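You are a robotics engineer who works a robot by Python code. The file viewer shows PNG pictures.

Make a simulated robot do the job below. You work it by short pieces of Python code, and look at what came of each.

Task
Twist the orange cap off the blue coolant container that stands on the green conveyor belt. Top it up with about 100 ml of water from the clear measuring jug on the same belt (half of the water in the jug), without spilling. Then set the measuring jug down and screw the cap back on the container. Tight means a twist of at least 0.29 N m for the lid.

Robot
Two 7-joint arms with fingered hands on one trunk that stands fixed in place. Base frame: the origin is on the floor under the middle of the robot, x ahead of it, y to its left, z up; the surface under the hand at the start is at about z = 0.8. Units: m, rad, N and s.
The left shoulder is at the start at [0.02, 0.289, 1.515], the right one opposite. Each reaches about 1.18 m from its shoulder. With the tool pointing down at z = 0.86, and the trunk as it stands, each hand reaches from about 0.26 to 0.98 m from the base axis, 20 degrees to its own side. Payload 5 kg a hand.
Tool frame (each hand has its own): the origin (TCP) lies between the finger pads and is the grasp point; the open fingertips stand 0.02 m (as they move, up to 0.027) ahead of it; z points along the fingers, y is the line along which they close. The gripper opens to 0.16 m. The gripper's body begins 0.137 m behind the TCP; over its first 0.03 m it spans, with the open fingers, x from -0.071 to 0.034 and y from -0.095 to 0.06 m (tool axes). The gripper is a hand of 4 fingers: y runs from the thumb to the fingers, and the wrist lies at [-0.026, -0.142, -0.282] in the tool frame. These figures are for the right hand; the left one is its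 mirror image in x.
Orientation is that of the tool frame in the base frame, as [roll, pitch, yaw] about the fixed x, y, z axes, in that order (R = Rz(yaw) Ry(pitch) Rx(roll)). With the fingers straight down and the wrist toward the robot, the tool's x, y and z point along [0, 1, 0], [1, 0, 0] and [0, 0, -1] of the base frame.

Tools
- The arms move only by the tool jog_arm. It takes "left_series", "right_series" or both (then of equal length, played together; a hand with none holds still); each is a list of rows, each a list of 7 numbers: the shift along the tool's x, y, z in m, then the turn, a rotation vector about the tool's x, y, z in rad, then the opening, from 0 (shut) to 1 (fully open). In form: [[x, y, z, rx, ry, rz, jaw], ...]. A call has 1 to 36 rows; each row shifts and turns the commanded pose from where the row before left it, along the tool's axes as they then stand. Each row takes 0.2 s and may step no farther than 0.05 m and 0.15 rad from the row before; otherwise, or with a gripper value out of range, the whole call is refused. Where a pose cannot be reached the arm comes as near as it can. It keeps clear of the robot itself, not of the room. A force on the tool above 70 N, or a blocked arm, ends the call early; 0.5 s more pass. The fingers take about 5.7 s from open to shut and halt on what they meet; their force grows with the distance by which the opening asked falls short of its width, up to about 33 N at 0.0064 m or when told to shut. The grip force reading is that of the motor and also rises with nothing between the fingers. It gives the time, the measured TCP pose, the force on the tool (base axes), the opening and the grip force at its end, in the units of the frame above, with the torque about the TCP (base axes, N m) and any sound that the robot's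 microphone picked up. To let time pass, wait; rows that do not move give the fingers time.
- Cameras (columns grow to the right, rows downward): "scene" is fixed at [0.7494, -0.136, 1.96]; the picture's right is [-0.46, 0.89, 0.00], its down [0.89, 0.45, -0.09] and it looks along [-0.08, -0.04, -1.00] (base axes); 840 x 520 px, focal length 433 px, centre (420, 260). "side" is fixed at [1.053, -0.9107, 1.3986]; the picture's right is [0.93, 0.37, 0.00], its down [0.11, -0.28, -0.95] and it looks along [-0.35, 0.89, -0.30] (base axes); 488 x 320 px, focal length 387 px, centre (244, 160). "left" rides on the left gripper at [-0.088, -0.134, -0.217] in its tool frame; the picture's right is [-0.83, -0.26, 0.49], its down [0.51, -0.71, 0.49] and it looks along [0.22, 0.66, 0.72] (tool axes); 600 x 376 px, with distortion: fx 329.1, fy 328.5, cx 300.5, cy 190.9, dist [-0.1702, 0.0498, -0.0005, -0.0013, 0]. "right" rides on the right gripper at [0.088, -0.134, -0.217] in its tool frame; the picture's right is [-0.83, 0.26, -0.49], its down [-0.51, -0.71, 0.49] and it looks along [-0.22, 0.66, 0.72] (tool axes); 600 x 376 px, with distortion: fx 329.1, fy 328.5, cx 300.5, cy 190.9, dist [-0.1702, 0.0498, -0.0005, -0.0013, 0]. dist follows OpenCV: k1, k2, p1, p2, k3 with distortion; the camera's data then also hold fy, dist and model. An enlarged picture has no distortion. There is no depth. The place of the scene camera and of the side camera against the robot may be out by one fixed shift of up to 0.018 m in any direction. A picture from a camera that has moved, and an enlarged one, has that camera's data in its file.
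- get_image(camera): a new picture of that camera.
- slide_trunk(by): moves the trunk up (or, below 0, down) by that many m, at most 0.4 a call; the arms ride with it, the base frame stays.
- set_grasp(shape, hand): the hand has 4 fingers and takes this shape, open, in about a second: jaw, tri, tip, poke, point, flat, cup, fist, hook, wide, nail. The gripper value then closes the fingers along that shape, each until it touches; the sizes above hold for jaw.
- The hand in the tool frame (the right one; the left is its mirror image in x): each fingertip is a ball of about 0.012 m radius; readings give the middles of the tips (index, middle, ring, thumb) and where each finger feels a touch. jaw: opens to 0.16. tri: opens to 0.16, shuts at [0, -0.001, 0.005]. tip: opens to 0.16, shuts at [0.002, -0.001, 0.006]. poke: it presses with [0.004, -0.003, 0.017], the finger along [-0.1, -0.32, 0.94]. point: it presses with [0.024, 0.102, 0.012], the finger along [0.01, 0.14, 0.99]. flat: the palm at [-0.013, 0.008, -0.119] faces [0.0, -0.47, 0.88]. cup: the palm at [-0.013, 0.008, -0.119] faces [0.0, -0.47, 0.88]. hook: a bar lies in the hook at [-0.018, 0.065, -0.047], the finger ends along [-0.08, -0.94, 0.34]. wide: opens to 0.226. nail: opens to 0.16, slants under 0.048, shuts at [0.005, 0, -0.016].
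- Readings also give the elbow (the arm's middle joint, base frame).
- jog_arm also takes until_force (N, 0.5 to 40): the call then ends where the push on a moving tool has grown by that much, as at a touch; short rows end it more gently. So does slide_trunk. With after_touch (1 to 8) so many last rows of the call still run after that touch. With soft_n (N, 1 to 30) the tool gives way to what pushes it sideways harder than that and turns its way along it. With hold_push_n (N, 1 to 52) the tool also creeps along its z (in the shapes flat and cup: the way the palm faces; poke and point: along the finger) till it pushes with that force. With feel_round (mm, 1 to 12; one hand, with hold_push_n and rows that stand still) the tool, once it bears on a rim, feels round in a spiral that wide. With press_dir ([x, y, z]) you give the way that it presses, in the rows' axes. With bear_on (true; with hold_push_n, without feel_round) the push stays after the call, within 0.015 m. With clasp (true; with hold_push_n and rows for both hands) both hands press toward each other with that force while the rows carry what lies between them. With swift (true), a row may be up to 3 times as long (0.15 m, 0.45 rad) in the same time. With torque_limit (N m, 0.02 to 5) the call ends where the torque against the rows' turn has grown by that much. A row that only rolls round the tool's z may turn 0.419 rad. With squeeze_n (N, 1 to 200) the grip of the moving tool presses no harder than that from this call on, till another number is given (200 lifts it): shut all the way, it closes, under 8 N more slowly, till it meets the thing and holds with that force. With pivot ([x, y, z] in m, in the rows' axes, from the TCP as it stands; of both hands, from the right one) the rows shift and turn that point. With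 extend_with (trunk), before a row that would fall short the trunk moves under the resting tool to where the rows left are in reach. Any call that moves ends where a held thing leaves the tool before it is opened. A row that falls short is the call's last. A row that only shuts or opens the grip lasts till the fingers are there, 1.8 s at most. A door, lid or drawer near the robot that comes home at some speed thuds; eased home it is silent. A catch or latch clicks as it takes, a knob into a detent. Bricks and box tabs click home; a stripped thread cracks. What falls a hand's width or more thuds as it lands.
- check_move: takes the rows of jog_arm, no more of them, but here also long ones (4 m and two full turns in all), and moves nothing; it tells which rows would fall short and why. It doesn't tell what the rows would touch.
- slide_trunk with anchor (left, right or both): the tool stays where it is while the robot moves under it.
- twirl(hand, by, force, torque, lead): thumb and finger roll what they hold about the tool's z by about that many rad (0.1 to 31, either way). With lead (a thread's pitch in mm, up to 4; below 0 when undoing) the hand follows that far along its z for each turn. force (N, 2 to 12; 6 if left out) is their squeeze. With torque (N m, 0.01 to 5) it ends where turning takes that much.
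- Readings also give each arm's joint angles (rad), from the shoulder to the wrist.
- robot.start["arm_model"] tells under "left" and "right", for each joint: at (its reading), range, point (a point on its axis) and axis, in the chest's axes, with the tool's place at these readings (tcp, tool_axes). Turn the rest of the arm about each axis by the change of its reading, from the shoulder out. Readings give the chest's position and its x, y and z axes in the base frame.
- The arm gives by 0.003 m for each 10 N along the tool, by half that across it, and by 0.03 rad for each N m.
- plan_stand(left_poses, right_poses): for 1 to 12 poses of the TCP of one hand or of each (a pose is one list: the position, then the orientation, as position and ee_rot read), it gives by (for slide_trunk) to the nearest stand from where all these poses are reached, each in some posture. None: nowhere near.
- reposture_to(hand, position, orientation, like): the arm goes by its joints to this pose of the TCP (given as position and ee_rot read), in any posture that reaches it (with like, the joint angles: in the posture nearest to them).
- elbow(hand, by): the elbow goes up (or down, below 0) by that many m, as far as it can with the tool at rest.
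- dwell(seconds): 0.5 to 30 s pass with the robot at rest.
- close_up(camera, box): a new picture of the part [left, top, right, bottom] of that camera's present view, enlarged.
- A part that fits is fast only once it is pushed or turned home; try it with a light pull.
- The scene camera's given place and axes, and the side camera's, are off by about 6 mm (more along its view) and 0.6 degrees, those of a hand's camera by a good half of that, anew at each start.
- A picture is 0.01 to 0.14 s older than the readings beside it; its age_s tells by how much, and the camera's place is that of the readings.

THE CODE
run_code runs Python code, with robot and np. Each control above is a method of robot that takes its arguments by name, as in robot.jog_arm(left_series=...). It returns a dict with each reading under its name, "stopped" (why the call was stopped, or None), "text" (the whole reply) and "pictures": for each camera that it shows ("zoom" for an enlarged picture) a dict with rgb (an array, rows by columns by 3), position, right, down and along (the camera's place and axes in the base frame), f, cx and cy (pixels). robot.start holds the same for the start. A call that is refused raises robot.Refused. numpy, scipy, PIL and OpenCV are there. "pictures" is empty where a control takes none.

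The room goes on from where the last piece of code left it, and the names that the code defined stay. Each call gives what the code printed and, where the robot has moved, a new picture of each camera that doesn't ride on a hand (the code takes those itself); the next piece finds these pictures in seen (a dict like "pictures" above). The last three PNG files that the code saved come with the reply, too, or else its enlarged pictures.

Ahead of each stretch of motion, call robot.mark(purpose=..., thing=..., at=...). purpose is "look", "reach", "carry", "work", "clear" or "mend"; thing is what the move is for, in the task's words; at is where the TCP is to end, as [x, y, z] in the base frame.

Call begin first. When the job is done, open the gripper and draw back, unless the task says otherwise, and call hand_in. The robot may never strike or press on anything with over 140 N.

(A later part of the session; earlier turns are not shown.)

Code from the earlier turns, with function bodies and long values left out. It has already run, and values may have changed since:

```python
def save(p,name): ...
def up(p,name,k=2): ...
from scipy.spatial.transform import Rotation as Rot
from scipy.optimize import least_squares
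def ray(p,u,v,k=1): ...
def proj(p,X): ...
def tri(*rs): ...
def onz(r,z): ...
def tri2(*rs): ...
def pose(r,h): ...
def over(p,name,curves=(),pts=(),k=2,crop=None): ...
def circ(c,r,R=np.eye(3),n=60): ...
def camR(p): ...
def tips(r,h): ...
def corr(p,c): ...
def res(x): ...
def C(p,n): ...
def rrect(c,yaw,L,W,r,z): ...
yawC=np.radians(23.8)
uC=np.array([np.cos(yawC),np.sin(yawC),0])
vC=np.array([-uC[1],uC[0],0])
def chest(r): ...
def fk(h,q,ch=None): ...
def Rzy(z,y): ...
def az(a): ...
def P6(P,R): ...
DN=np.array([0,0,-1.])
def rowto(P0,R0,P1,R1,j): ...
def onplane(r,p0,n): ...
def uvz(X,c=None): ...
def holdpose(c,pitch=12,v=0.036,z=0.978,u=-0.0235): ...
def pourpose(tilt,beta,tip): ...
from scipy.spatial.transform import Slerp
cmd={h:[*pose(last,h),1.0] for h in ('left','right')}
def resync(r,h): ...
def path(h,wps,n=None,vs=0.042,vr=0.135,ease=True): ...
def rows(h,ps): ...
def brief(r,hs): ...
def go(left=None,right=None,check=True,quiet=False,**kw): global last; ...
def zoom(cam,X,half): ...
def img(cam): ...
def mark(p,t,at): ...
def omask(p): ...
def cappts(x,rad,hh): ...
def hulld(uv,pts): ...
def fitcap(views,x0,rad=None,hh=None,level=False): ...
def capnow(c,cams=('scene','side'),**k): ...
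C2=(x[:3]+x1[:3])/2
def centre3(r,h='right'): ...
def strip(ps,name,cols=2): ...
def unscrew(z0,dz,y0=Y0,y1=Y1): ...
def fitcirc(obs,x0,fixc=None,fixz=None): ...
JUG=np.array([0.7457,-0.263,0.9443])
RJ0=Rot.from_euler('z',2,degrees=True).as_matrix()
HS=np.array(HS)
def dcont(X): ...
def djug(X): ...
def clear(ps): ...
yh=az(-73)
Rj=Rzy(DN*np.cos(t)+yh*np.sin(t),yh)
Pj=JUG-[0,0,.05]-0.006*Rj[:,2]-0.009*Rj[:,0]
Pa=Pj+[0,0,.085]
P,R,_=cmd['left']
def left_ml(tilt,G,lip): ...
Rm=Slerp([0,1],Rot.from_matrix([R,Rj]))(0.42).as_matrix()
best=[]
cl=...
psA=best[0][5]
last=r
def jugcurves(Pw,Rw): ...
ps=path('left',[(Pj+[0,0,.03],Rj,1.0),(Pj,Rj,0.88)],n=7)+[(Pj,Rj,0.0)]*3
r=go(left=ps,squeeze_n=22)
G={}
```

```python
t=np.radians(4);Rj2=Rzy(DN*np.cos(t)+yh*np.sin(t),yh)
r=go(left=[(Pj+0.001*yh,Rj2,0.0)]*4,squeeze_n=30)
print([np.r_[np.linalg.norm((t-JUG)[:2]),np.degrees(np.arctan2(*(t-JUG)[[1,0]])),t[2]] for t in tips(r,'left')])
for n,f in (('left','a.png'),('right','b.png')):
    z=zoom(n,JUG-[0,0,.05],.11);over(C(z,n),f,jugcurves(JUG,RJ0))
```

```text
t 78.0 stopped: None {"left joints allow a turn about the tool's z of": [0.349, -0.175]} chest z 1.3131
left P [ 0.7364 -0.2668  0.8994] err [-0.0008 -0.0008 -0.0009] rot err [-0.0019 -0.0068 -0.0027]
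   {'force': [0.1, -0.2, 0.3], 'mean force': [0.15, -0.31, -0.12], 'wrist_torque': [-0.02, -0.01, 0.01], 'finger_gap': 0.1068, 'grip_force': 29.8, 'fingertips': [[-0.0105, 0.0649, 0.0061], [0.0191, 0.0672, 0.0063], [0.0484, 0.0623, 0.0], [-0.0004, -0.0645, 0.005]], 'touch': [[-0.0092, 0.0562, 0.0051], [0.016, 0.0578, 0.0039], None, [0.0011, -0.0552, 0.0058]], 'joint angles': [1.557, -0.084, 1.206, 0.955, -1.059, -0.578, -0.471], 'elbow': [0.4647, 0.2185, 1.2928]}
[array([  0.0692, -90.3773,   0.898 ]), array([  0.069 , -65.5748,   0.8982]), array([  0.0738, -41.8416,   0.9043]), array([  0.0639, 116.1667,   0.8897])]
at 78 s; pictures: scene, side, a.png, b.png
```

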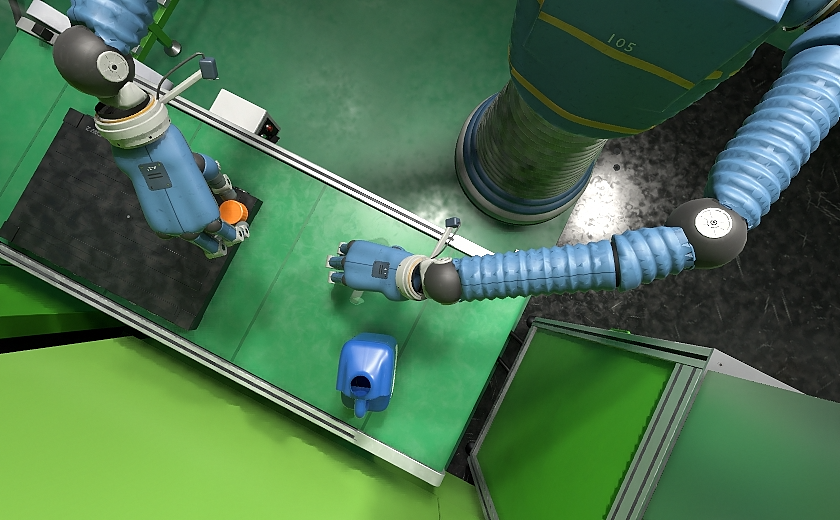

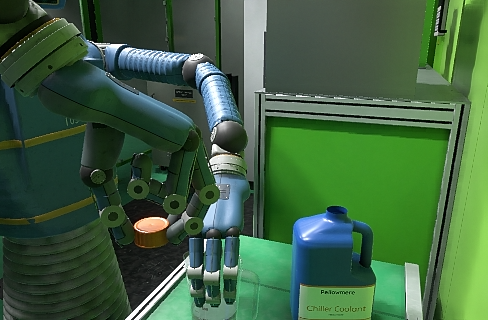

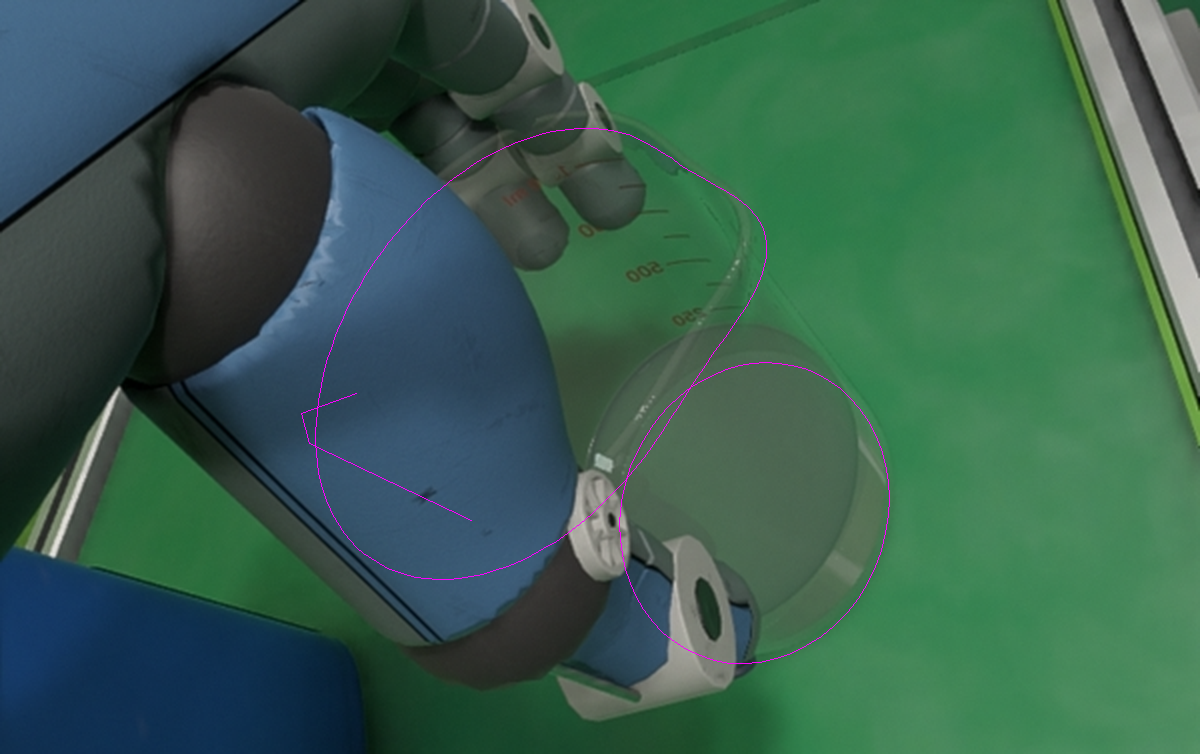

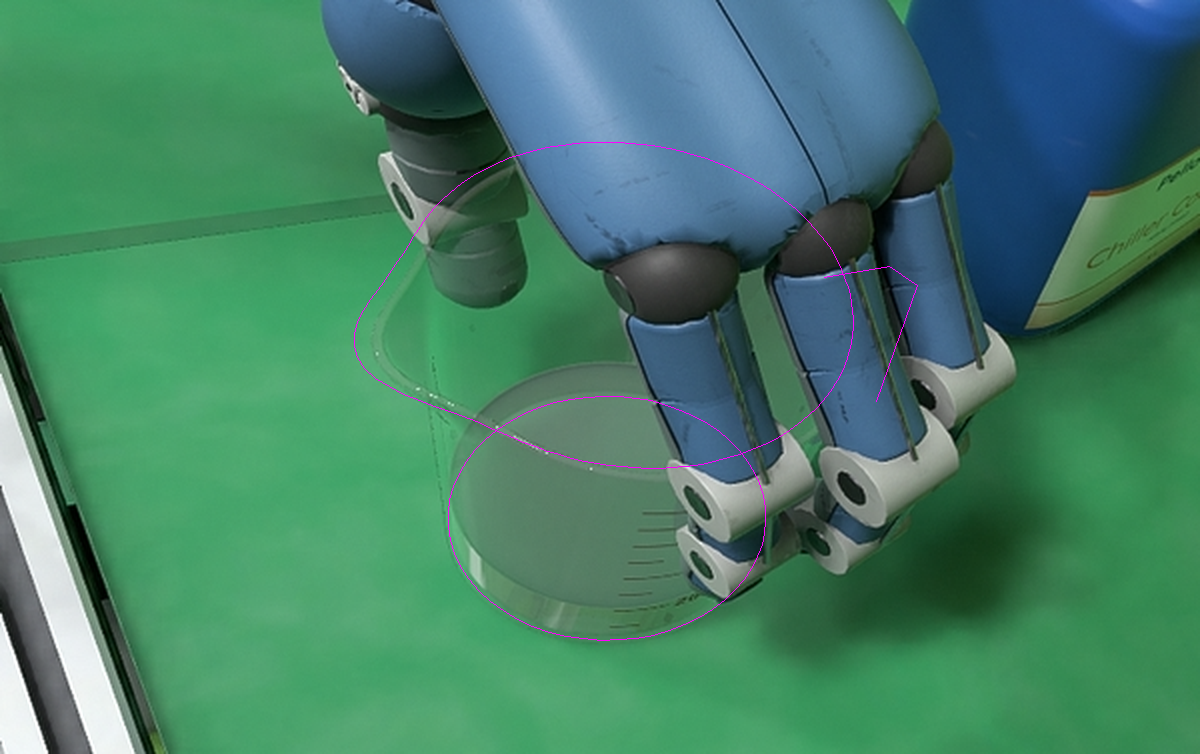

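```python
Pg,Rg,_=cmd['left'];Pg=Pg.copy();grasp_r=last
mark('carry','clear measuring jug',[1.0,-0.16,1.12])
r=go(left=[(Pg+[0,0,z],Rg,0.0) for z in (0,0,.001,.004,.009,.016,.023,.028,.03,.03,.03,.03,.03)])
H1={'r':r}
for n,f in (('left','a.png'),('right','b.png'),('side','c.png')):
    z=zoom(n,JUG-[0,0,.02],.11);H1[n]=z;up(z,f)
```

```text
t 80.6 stopped: None {"left joints allow a turn about the tool's z of": [0.349, -0.349]} chest z 1.3131
left P [ 0.7369 -0.2664  0.9299] err [-0.0003 -0.0004 -0.0004] rot err [-0.0014 -0.0015 -0.0037]
   {'force': [0.1, 0.1, -3.9], 'mean force': [-0.11, 0.16, -3.23], 'wrist_torque': [0.01, 0.03, 0.01], 'finger_gap': 0.1067, 'grip_force': 29.6, 'fingertips': [[-0.0105, 0.0649, 0.0061], [0.0191, 0.0672, 0.0063], [0.0484, 0.0623, 0.0], [-0.0004, -0.0645, 0.005]], 'touch': [[-0.0092, 0.0562, 0.0046], [0.0164, 0.0575, 0.0035], None, [0.0003, -0.0552, 0.0061]], 'joint angles': [1.604, -0.077, 1.21, 0.974, -1.037, -0.604, -0.454], 'elbow': [0.4614, 0.2224, 1.3152]}
at 81 s; pictures: scene, side, a.png, b.png, c.png
```

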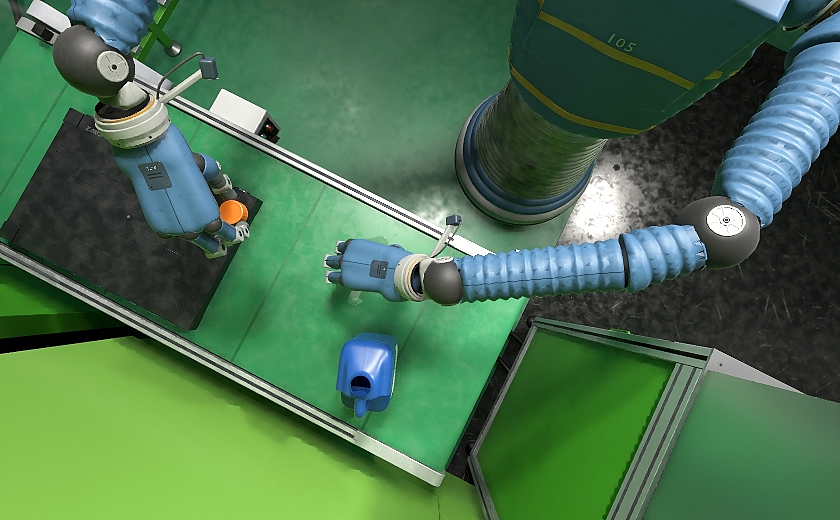

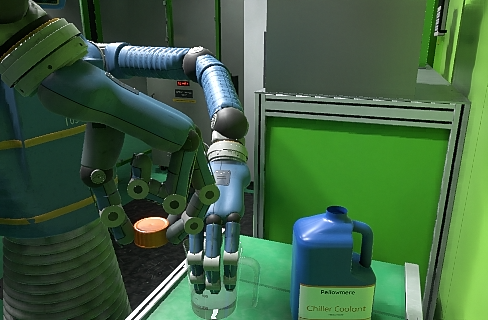

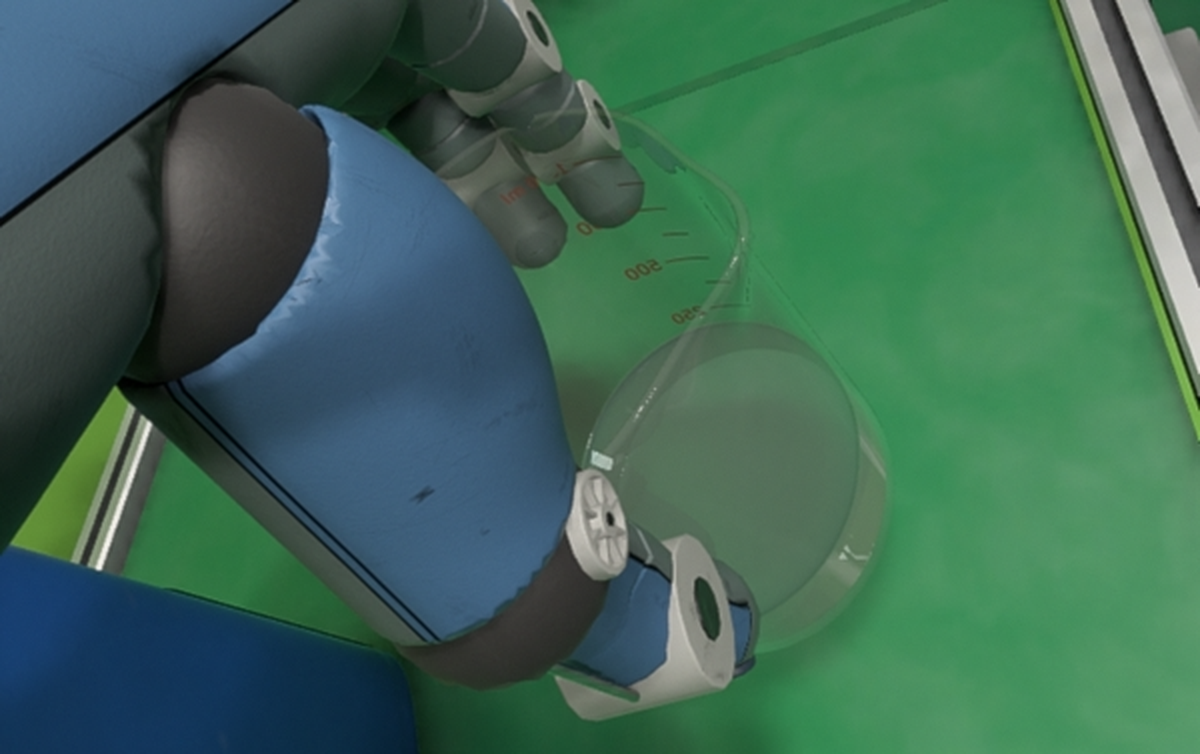

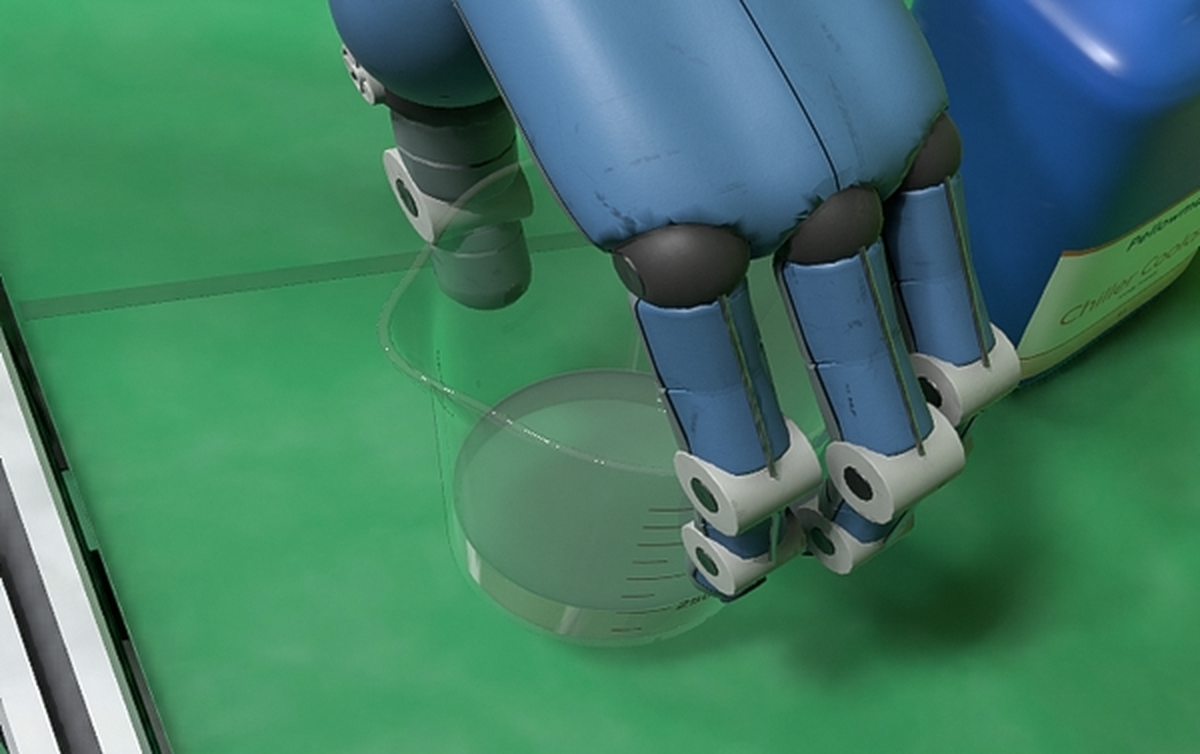

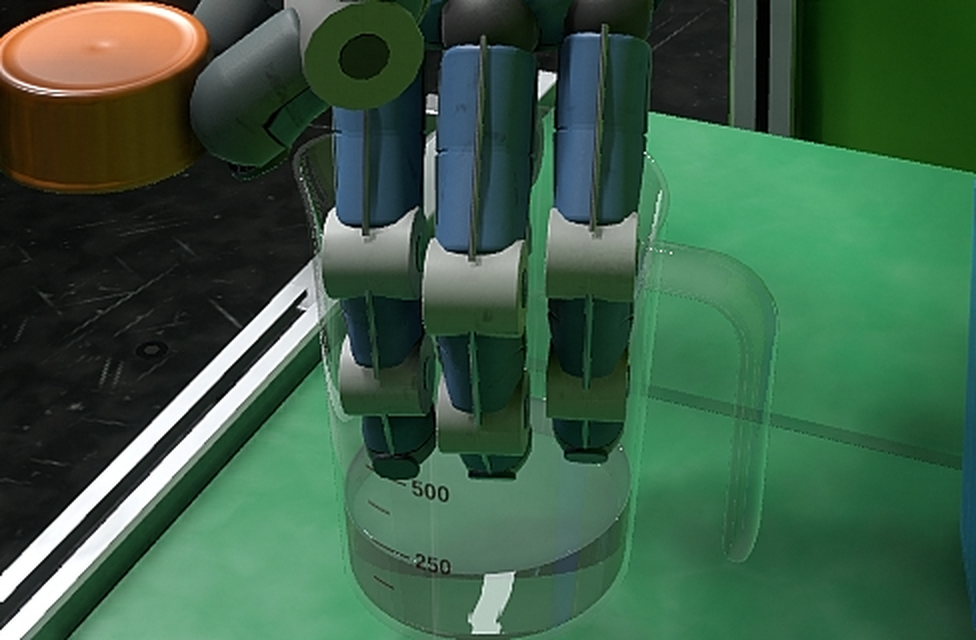

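```python
def segd(uv,pts):
    a,b=uv[:-1],uv[1:];d=b-a;o=[]
    for p in pts:
        t=np.clip(((p-a)*d).sum(1)/((d*d).sum(1)+1e-12),0,1);e=p-(a+t[:,None]*d);n=np.linalg.norm(e,axis=1);i=n.argmin();o.append(n[i]*np.sign(d[i,0]*e[i,1]-d[i,1]*e[i,0]))
    return np.array(o)
def fitjug(obs,P0,R0):
    def f(x):
        Pw=P0+x[:3];Rw=Rot.from_rotvec(x[3:]).as_matrix()@R0;cs=jugcurves(Pw,Rw);r=[]
        for n,p,i,uv in obs:
            q=C(p,n);s=((Pw-q['position'])@q['along'])/q['f']/.0005
            r+=list(segd(proj(q,cs[i]),np.array(uv)/2)*s)
        return np.r_[r,x[:3]/.02,x[3:]/.2]
    s=least_squares(f,np.zeros(6),loss='soft_l1',x_scale=[1e-3]*3+[.02]*3);x=s.x;print('jug fit',x,'rms mm',round(np.std(s.fun)*.5,2))
    return P0+x[:3],Rot.from_rotvec(x[3:]).as_matrix()@R0
obs=[('left',H1['left'],0,[(625,119),(680,157),(725,190),(745,230),(735,265),(690,330),(645,405),(500,135)]),
('left',H1['left'],1,[(890,485),(872,568),(825,625),(775,652)]),
('right',H1['right'],0,[(383,325),(395,361),(430,383),(515,425),(598,461),(660,470),(410,268),(500,172)]),
('right',H1['right'],1,[(610,646),(540,632),(475,586),(690,630)]),
('side',H1['side'],0,[(296,160),(325,135),(648,152),(667,200)]),
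('side',H1['side'],2,[(756,350),(745,480),(740,550)])]
Pw,Rw=fitjug(obs,JUG+[0,0,.03],RJ0)
Pm,Rm=pose(last,'left');JT=(Rm.T@(Pw-Pm),Rm.T@Rw);print(JT);JT0=JT
LIP=np.array([-.0724,0,0])
zn1=zoom('scene',C2-[0,0,.015],.04);zn2=zoom('side',C2-[0,0,.015],.04);zn3=zoom('right',C2-[0,0,.015],.04)
NK=np.array([0.9765,-0.159,1.0555])
for n,z,f in (('scene',zn1,'a.png'),('side',zn2,'b.png'),('right',zn3,'c.png')): over(C(z,n),f,[circ(NK,.021)])
```

```text
jug fit [ 0.0039 -0.0057  0.0034  0.0278  0.036  -0.0509] rms mm 0.8
(array([ 0.0115,  0.0093, -0.0472]), array([[ 0.9521,  0.3045,  0.0265],
       [ 0.3001, -0.9477,  0.109 ],
       [ 0.0583, -0.0958, -0.9937]]))
at 81 s; pictures: a.png, b.png, c.png
```

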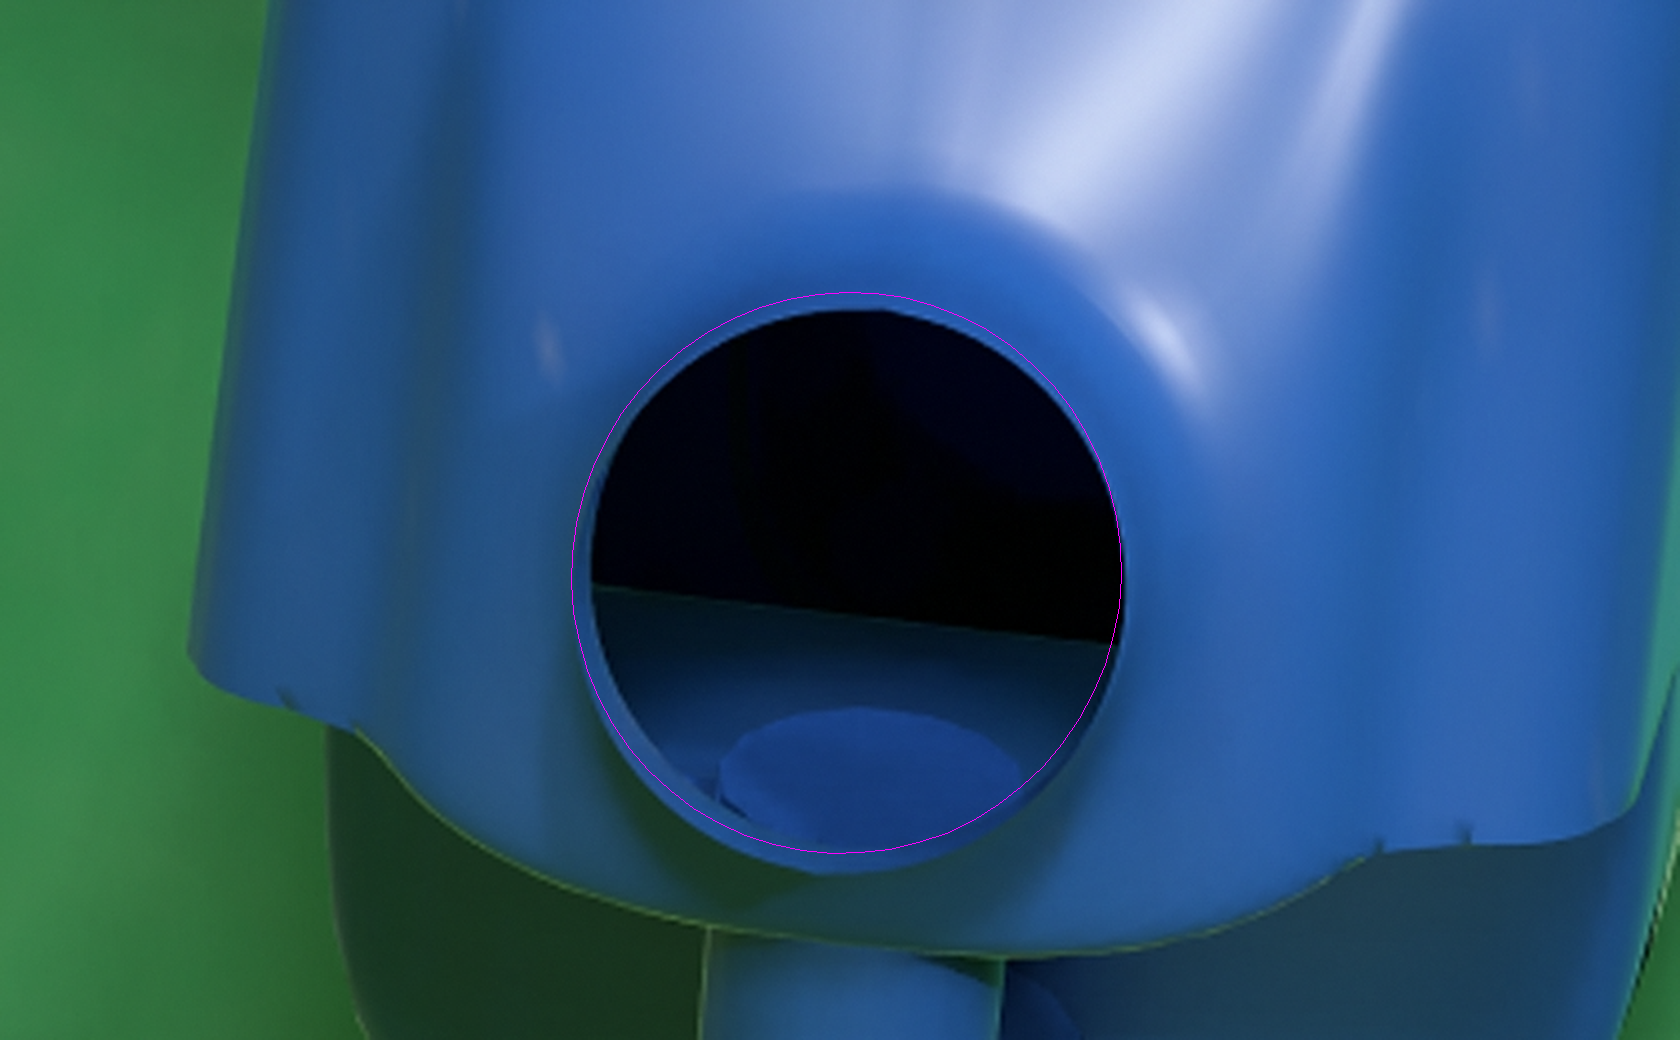

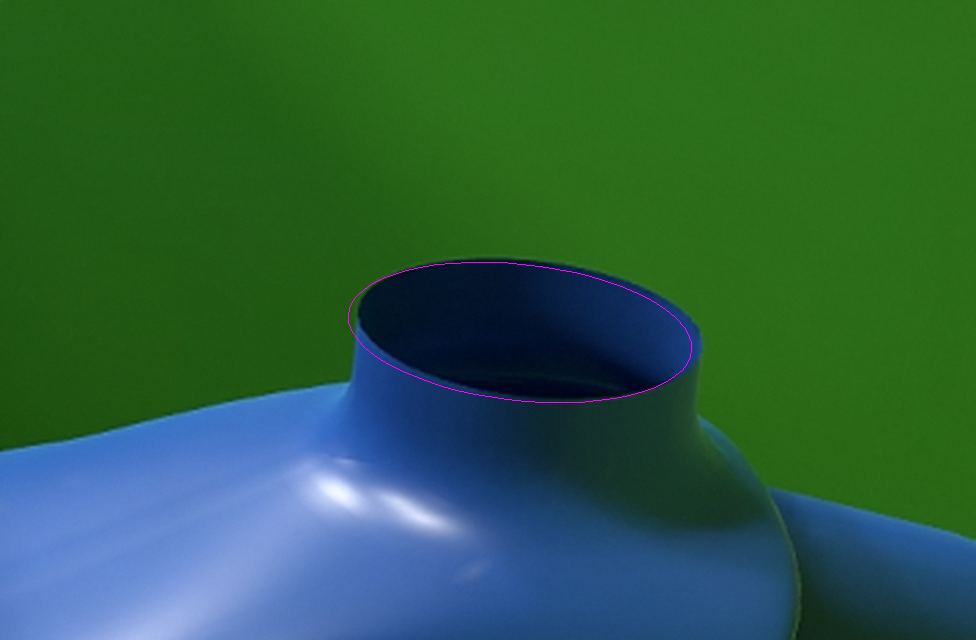

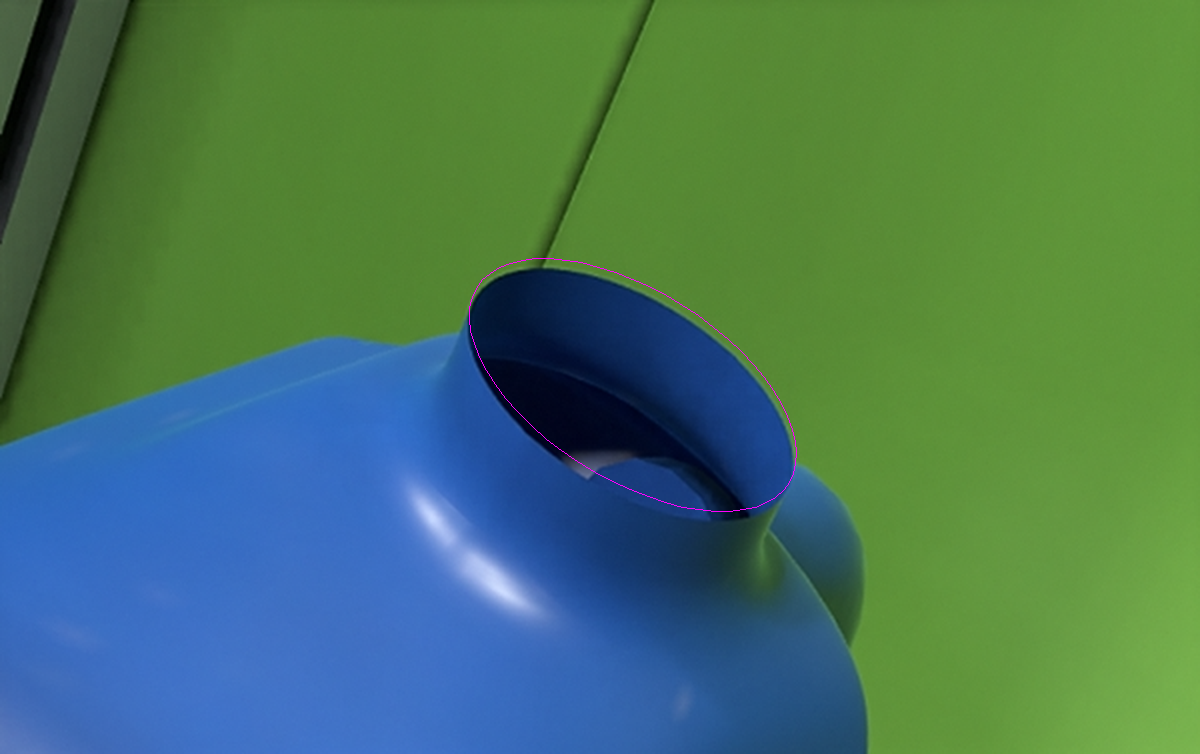

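```python
NK=np.array([0.9775,-0.1575,1.0555]);C2=np.r_[NK[:2],1.0715]
def jugR(tilt,beta): return Rot.from_euler('z',beta,degrees=True).as_matrix()@Rot.from_euler('y',-tilt,degrees=True).as_matrix()
def handfor(tilt,beta,lip):
    Rw=jugR(tilt,beta);Pw=np.array(lip)-Rw@LIP;R=Rw@JT[1].T;return (Pw-R@JT[0],R,0.0)
def jugof(P,R): return P+R@JT[0],R@JT[1]
def tiltof(Rw): return np.degrees(np.arccos(Rw[2,2]))
JS=np.vstack([circ([0,0,-d],.06-.064*d,n=40) for d in np.linspace(0,.143,16)]+jugcurves(np.zeros(3),np.eye(3)))
from scipy.spatial import cKDTree
pts=[circ(NK,.0215),circ(NK-[0,0,.012],.025)]
for s,z in ((1,1.008),(1,.98),(1,.95),(1,.92),(1,.89),(1,.86),(.8,1.025),(.6,1.036),(.45,1.042)):
    c=rrect(NK,yawC,.17*s,.118*s,.024*s,z);pts+=[c[:-1]+(c[1:]-c[:-1])*t for t in np.linspace(0,1,14)]
pts+=[np.array([np.r_[(NK+u*uC+v*vC)[:2],1.032 if u<.07 else 1.022] for u in np.arange(.035,.086,.005) for v in (-.01,0,.01)])]
KT=cKDTree(np.vstack(pts))
def report(ps):
    for P,R,_ in ps:
        Pw,Rw=jugof(P,R);X=Pw+JS@Rw.T
        print('lip',Pw+Rw@LIP,'tilt %.1f jugclr %.3f handclr %.3f xmax %.3f reach %.3f'%(tiltof(Rw),KT.query(X)[0].min(),(KT.query(P+HS[:,:3]@R.T)[0]-HS[:,3]).min(),X[:,0].max(),np.linalg.norm(P+R@[0.0264,-0.1424,-0.282]-[0.028,0.289,1.314])))
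for b in (-10,0,10,20): print(b);report([handfor(t,b,NK+[.008,0,h]) for t,h in ((50,.04),(60,.012),(76,.012))])
psB=path('left',[handfor(14,0,[0.69,-0.262,1.075]),handfor(42,2,[0.81,-0.235,1.15]),handfor(50,5,[0.93,-0.195,1.135]),handfor(51,5,NK+[.008,0,.045])],vs=.03,vr=.075);print(len(psB));report(psB)
print(robot.check_move(left_series=rows('left',psB+[handfor(76,5,NK+[.008,0,.012])]))['text'])
```

```text
-10
lip [ 0.9855 -0.1575  1.0955] tilt 50.0 jugclr 0.029 handclr 0.056 xmax 1.175 reach 0.880
lip [ 0.9855 -0.1575  1.0675] tilt 60.0 jugclr 0.016 handclr 0.043 xmax 1.170 reach 0.860
lip [ 0.9855 -0.1575  1.0675] tilt 76.0 jugclr 0.017 handclr 0.052 xmax 1.154 reach 0.840
0
lip [ 0.9855 -0.1575  1.0955] tilt 50.0 jugclr 0.030 handclr 0.057 xmax 1.178 reach 0.856
lip [ 0.9855 -0.1575  1.0675] tilt 60.0 jugclr 0.017 handclr 0.043 xmax 1.171 reach 0.838
lip [ 0.9855 -0.1575  1.0675] tilt 76.0 jugclr 0.017 handclr 0.051 xmax 1.154 reach 0.820
10
lip [ 0.9855 -0.1575  1.0955] tilt 50.0 jugclr 0.027 handclr 0.056 xmax 1.175 reach 0.840
lip [ 0.9855 -0.1575  1.0675] tilt 60.0 jugclr 0.016 handclr 0.044 xmax 1.170 reach 0.825
lip [ 0.9855 -0.1575  1.0675] tilt 76.0 jugclr 0.017 handclr 0.052 xmax 1.154 reach 0.809
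20
lip [ 0.9855 -0.1575  1.0955] tilt 50.0 jugclr 0.026 handclr 0.057 xmax 1.167 reach 0.833
lip [ 0.9855 -0.1575  1.0675] tilt 60.0 jugclr 0.016 handclr 0.046 xmax 1.165 reach 0.820
lip [ 0.9855 -0.1575  1.0675] tilt 76.0 jugclr 0.016 handclr 0.051 xmax 1.153 reach 0.809
20
lip [ 0.6771 -0.2673  0.9903] tilt 1.7 jugclr 0.084 handclr 0.115 xmax 0.843 reach 0.792
lip [ 0.6772 -0.2667  1.0103] tilt 2.5 jugclr 0.079 handclr 0.125 xmax 0.849 reach 0.779
lip [ 0.6797 -0.2655  1.035 ] tilt 6.2 jugclr 0.070 handclr 0.126 xmax 0.858 reach 0.764
lip [ 0.6841 -0.2638  1.0569] tilt 10.1 jugclr 0.060 handclr 0.131 xmax 0.868 reach 0.752
lip [ 0.69  -0.262  1.075] tilt 14.0 jugclr 0.050 handclr 0.134 xmax 0.879 reach 0.741
lip [ 0.6985 -0.2602  1.0914] tilt 18.0 jugclr 0.049 handclr 0.126 xmax 0.892 reach 0.734
lip [ 0.7112 -0.2576  1.1083] tilt 22.0 jugclr 0.042 handclr 0.119 xmax 0.908 reach 0.730
lip [ 0.7273 -0.2542  1.1241] tilt 26.1 jugclr 0.041 handclr 0.113 xmax 0.926 reach 0.729
lip [ 0.7461 -0.2502  1.1376] tilt 30.1 jugclr 0.042 handclr 0.109 xmax 0.947 reach 0.731
lip [ 0.7667 -0.2455  1.1473] tilt 34.1 jugclr 0.043 handclr 0.104 xmax 0.968 reach 0.734
lip [ 0.7885 -0.2404  1.1518] tilt 38.1 jugclr 0.040 handclr 0.098 xmax 0.989 reach 0.738
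lip [ 0.8107 -0.2348  1.1499] tilt 42.1 jugclr 0.031 handclr 0.089 xmax 1.009 reach 0.743
lip [ 0.8353 -0.2284  1.1473] tilt 43.8 jugclr 0.019 handclr 0.079 xmax 1.033 reach 0.756
lip [ 0.8631 -0.2201  1.1442] tilt 45.6 jugclr 0.012 handclr 0.066 xmax 1.059 reach 0.772
lip [ 0.8917 -0.2104  1.1408] tilt 47.4 jugclr 0.021 handclr 0.059 xmax 1.086 reach 0.788
lip [ 0.9189 -0.1999  1.1369] tilt 49.2 jugclr 0.028 handclr 0.059 xmax 1.112 reach 0.802
lip [ 0.9424 -0.1882  1.1319] tilt 50.2 jugclr 0.035 handclr 0.065 xmax 1.134 reach 0.816
lip [ 0.9638 -0.1743  1.1193] tilt 50.6 jugclr 0.037 handclr 0.064 xmax 1.155 reach 0.830
lip [ 0.9788 -0.163   1.1066] tilt 50.9 jugclr 0.035 handclr 0.062 xmax 1.170 reach 0.840
lip [ 0.9855 -0.1575  1.1005] tilt 51.0 jugclr 0.034 handclr 0.061 xmax 1.176 reach 0.845
every row is in reach
left fingertips at the last pose, as now bent (base frame): [[1.052, -0.218, 1.127], [1.058, -0.211, 1.155], [1.057, -0.197, 1.182], [1.048, -0.091, 1.096]]
at 81 s; pictures: scene, side
```

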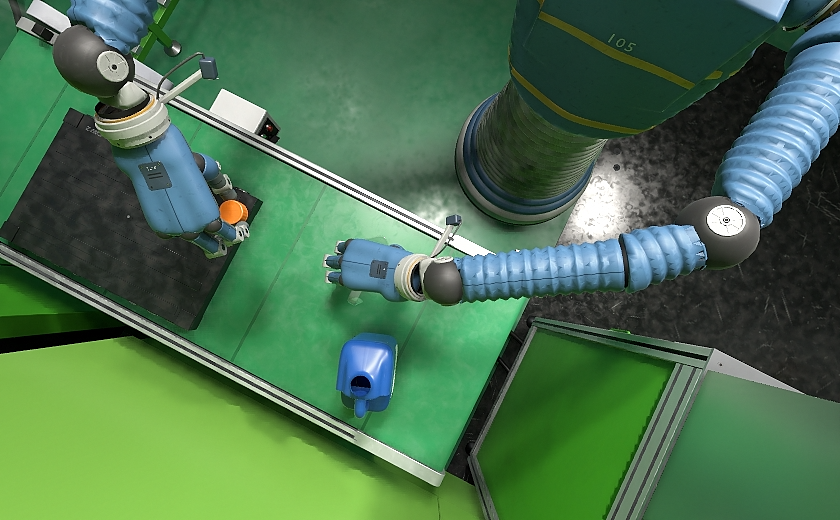

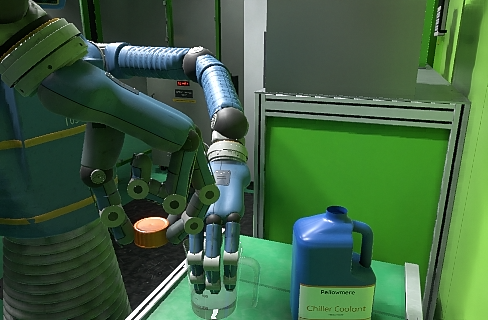

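```python
BETA=12
mark('carry','clear measuring jug',handfor(56,BETA,NK+[.008,0,.02])[0])
BOX=[205,115,465,375]
lref=robot.close_up(camera='left',box=BOX)['pictures']['zoom']
psB=path('left',[handfor(14,1,[0.69,-0.262,1.085]),handfor(42,6,[0.80,-0.238,1.172])],vs=.028,vr=.07);print(len(psB));report(psB[::3])
r=go(left=psB+[psB[-1]]*4)
lz=robot.close_up(camera='left',box=BOX)['pictures']['zoom']
over(C(lref,'left'),'a.png',jugcurves(*jugof(*pose(H1['r'],'left'))));over(C(lz,'left'),'b.png',jugcurves(*jugof(*pose(r,'left'))))
```

```text
14
lip [ 0.6771 -0.2674  0.9898] tilt 1.8 jugclr 0.084 handclr 0.115 xmax 0.843 reach 0.793
lip [ 0.6821 -0.2646  1.0547] tilt 8.5 jugclr 0.063 handclr 0.130 xmax 0.864 reach 0.755
lip [ 0.7001 -0.26    1.1063] tilt 19.2 jugclr 0.055 handclr 0.131 xmax 0.895 reach 0.728
lip [ 0.7392 -0.2516  1.1455] tilt 30.4 jugclr 0.053 handclr 0.123 xmax 0.939 reach 0.721
lip [ 0.7923 -0.2397  1.1699] tilt 40.7 jugclr 0.055 handclr 0.117 xmax 0.991 reach 0.730
t 84.7 stopped: None {"left joints allow a turn about the tool's z of": [1.047, 0.0]} chest z 1.3112
left P [ 0.8737 -0.2299  1.1798] err [-0.0037 -0.0008  0.0026] rot err [ 0.0084 -0.0096 -0.0062]
   {'force': [-0.4, 0.4, -3.4], 'mean force': [0.45, 0.2, -3.43], 'wrist_torque': [-0.01, 0.12, 0.02], 'finger_gap': 0.1071, 'grip_force': 30.0, 'fingertips': [[-0.01, 0.0652, 0.0061], [0.0191, 0.0672, 0.0063], [0.0484, 0.0623, 0.0], [-0.001, -0.0645, 0.0055]], 'touch': [[-0.0093, 0.0632, -0.0418], [0.0163, 0.0585, 0.0048], None, [0.0009, -0.0551, 0.0059]], 'joint angles': [2.34, -0.414, 0.339, 1.314, -0.562, 0.274, -0.293], 'elbow': [0.3322, 0.0986, 1.5727]}
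at 85 s; pictures: scene, side, a.png, b.png
```

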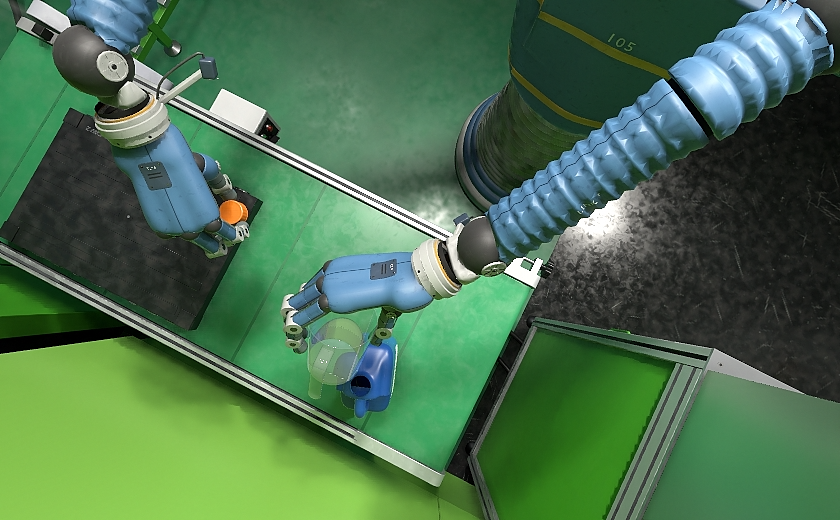

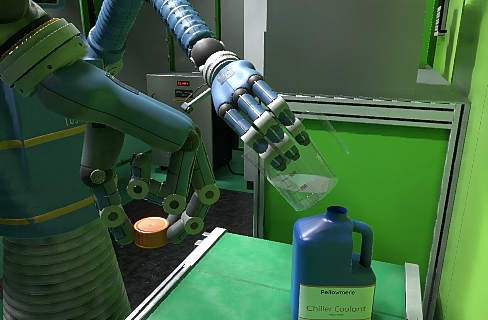

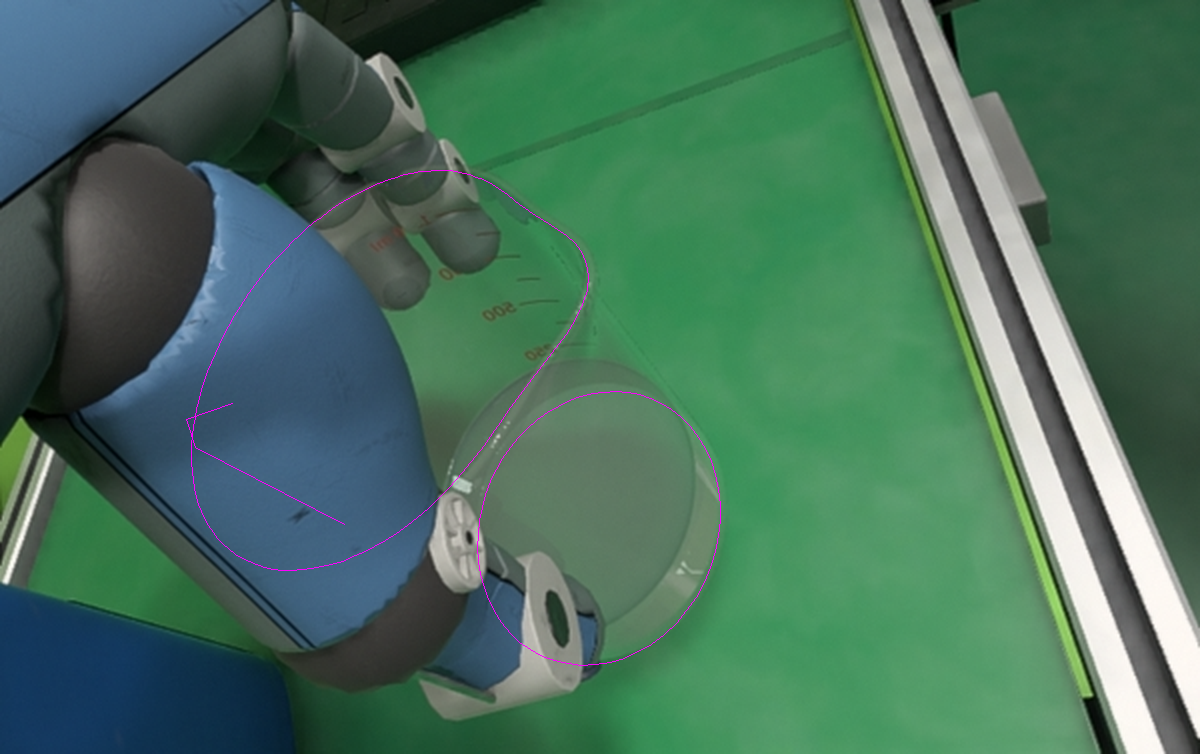

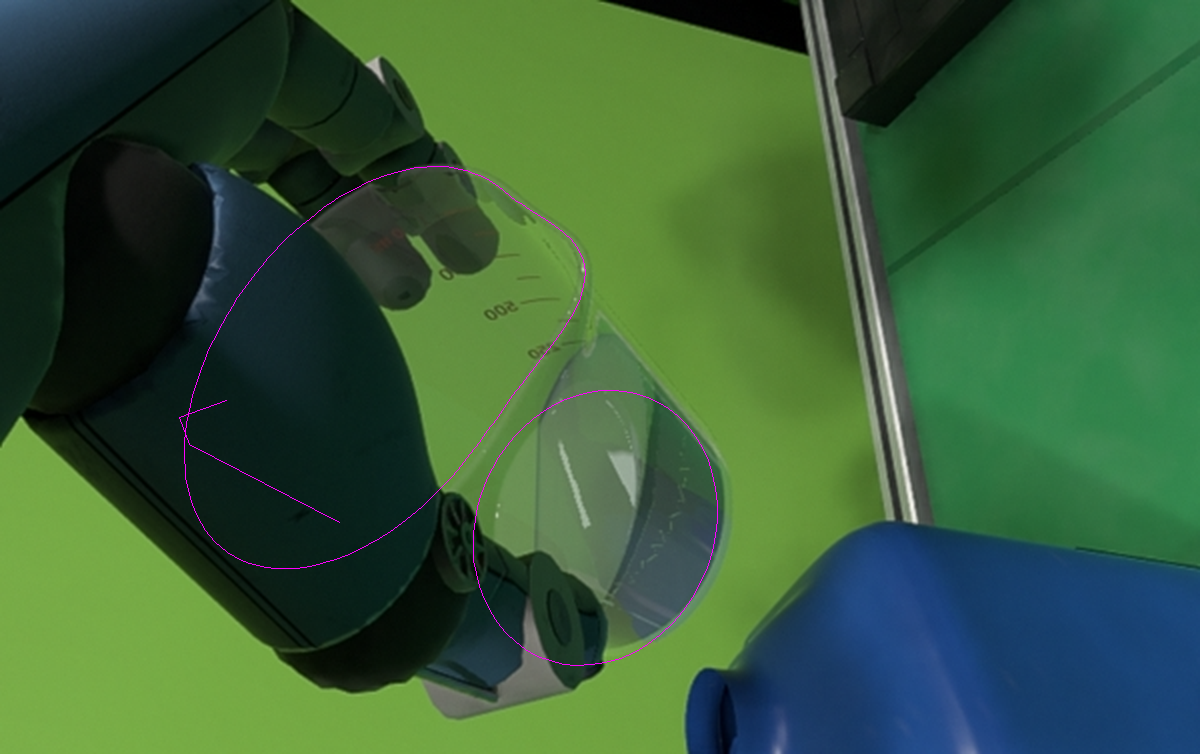

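```python
psC=path('left',[handfor(48,10,[0.925,-0.195,1.15]),handfor(51,BETA,NK+0.008*az(BETA)+[0,0,.04])],vs=.022,vr=.06);print(len(psC));report(psC)
r=go(left=psC+[psC[-1]]*6)
def views(tag=None):
    Pw,Rw=jugof(*pose(last,'left'));V={'r':last,'left':robot.close_up(camera='left',box=BOX)['pictures']['zoom']}
    c=Pw+Rw@[-.015,0,-.055]
    V['side']=zoom('side',c,.115);V['scene']=zoom('scene',c,.125);V['right']=zoom('right',c,.115)
    print('lip rel mouth',Pw+Rw@LIP-NK,'tilt',tiltof(Rw));return V
H2=views()
for n,f in (('left','a.png'),('side','b.png'),('scene','c.png')): over(C(H2[n],n),f,[circ(NK,.021)])
```

```text
13
lip [ 0.8075 -0.2362  1.1715] tilt 42.3 jugclr 0.050 handclr 0.113 xmax 1.005 reach 0.736
lip [ 0.8231 -0.2322  1.1702] tilt 43.0 jugclr 0.041 handclr 0.107 xmax 1.020 reach 0.745
lip [ 0.8433 -0.2264  1.1679] tilt 43.9 jugclr 0.032 handclr 0.097 xmax 1.039 reach 0.757
lip [ 0.8625 -0.2202  1.165 ] tilt 44.8 jugclr 0.026 handclr 0.088 xmax 1.058 reach 0.768
lip [ 0.8809 -0.2137  1.1615] tilt 45.7 jugclr 0.025 handclr 0.081 xmax 1.075 reach 0.778
lip [ 0.8983 -0.2068  1.1575] tilt 46.5 jugclr 0.028 handclr 0.077 xmax 1.092 reach 0.788
lip [ 0.9149 -0.1997  1.153 ] tilt 47.4 jugclr 0.034 handclr 0.074 xmax 1.107 reach 0.797
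lip [ 0.9305 -0.1922  1.148 ] tilt 48.2 jugclr 0.036 handclr 0.074 xmax 1.122 reach 0.805
lip [ 0.9453 -0.1841  1.1395] tilt 48.9 jugclr 0.038 handclr 0.074 xmax 1.136 reach 0.814
lip [ 0.9591 -0.1754  1.1273] tilt 49.6 jugclr 0.036 handclr 0.070 xmax 1.149 reach 0.821
lip [ 0.9721 -0.1663  1.1128] tilt 50.3 jugclr 0.033 handclr 0.065 xmax 1.161 reach 0.828
lip [ 0.9812 -0.1592  1.1011] tilt 50.8 jugclr 0.030 handclr 0.060 xmax 1.169 reach 0.833
lip [ 0.9853 -0.1558  1.0955] tilt 51.0 jugclr 0.028 handclr 0.058 xmax 1.173 reach 0.835
t 88.6 stopped: None {"left joints allow a turn about the tool's z of": [0.0, 0.0]} chest z 1.3121
left P [ 1.0579 -0.1423  1.1144] err [-0.0017 -0.003   0.0016] rot err [ 0.0055  0.0007 -0.0105]
   {'force': [-0.7, 0.6, -3.3], 'mean force': [0.39, 0.08, -3.72], 'wrist_torque': [0.0, 0.12, -0.04], 'finger_gap': 0.1057, 'grip_force': 29.5, 'fingertips': [[-0.0111, 0.0661, 0.0062], [0.019, 0.0674, 0.0049], [0.0484, 0.0623, 0.0], [0.0004, -0.0649, 0.0052]], 'touch': [[-0.0086, 0.056, 0.0048], [0.0159, 0.0579, 0.0044], None, [0.0007, -0.0552, 0.0052]], 'joint angles': [1.866, -0.281, 0.328, 0.733, -0.668, 0.164, -0.525], 'elbow': [0.4394, 0.1547, 1.4075]}
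lip rel mouth [ 0.0059 -0.0005  0.0415] tilt 51.022216619719586
at 89 s; pictures: scene, side, a.png, b.png, c.png
```

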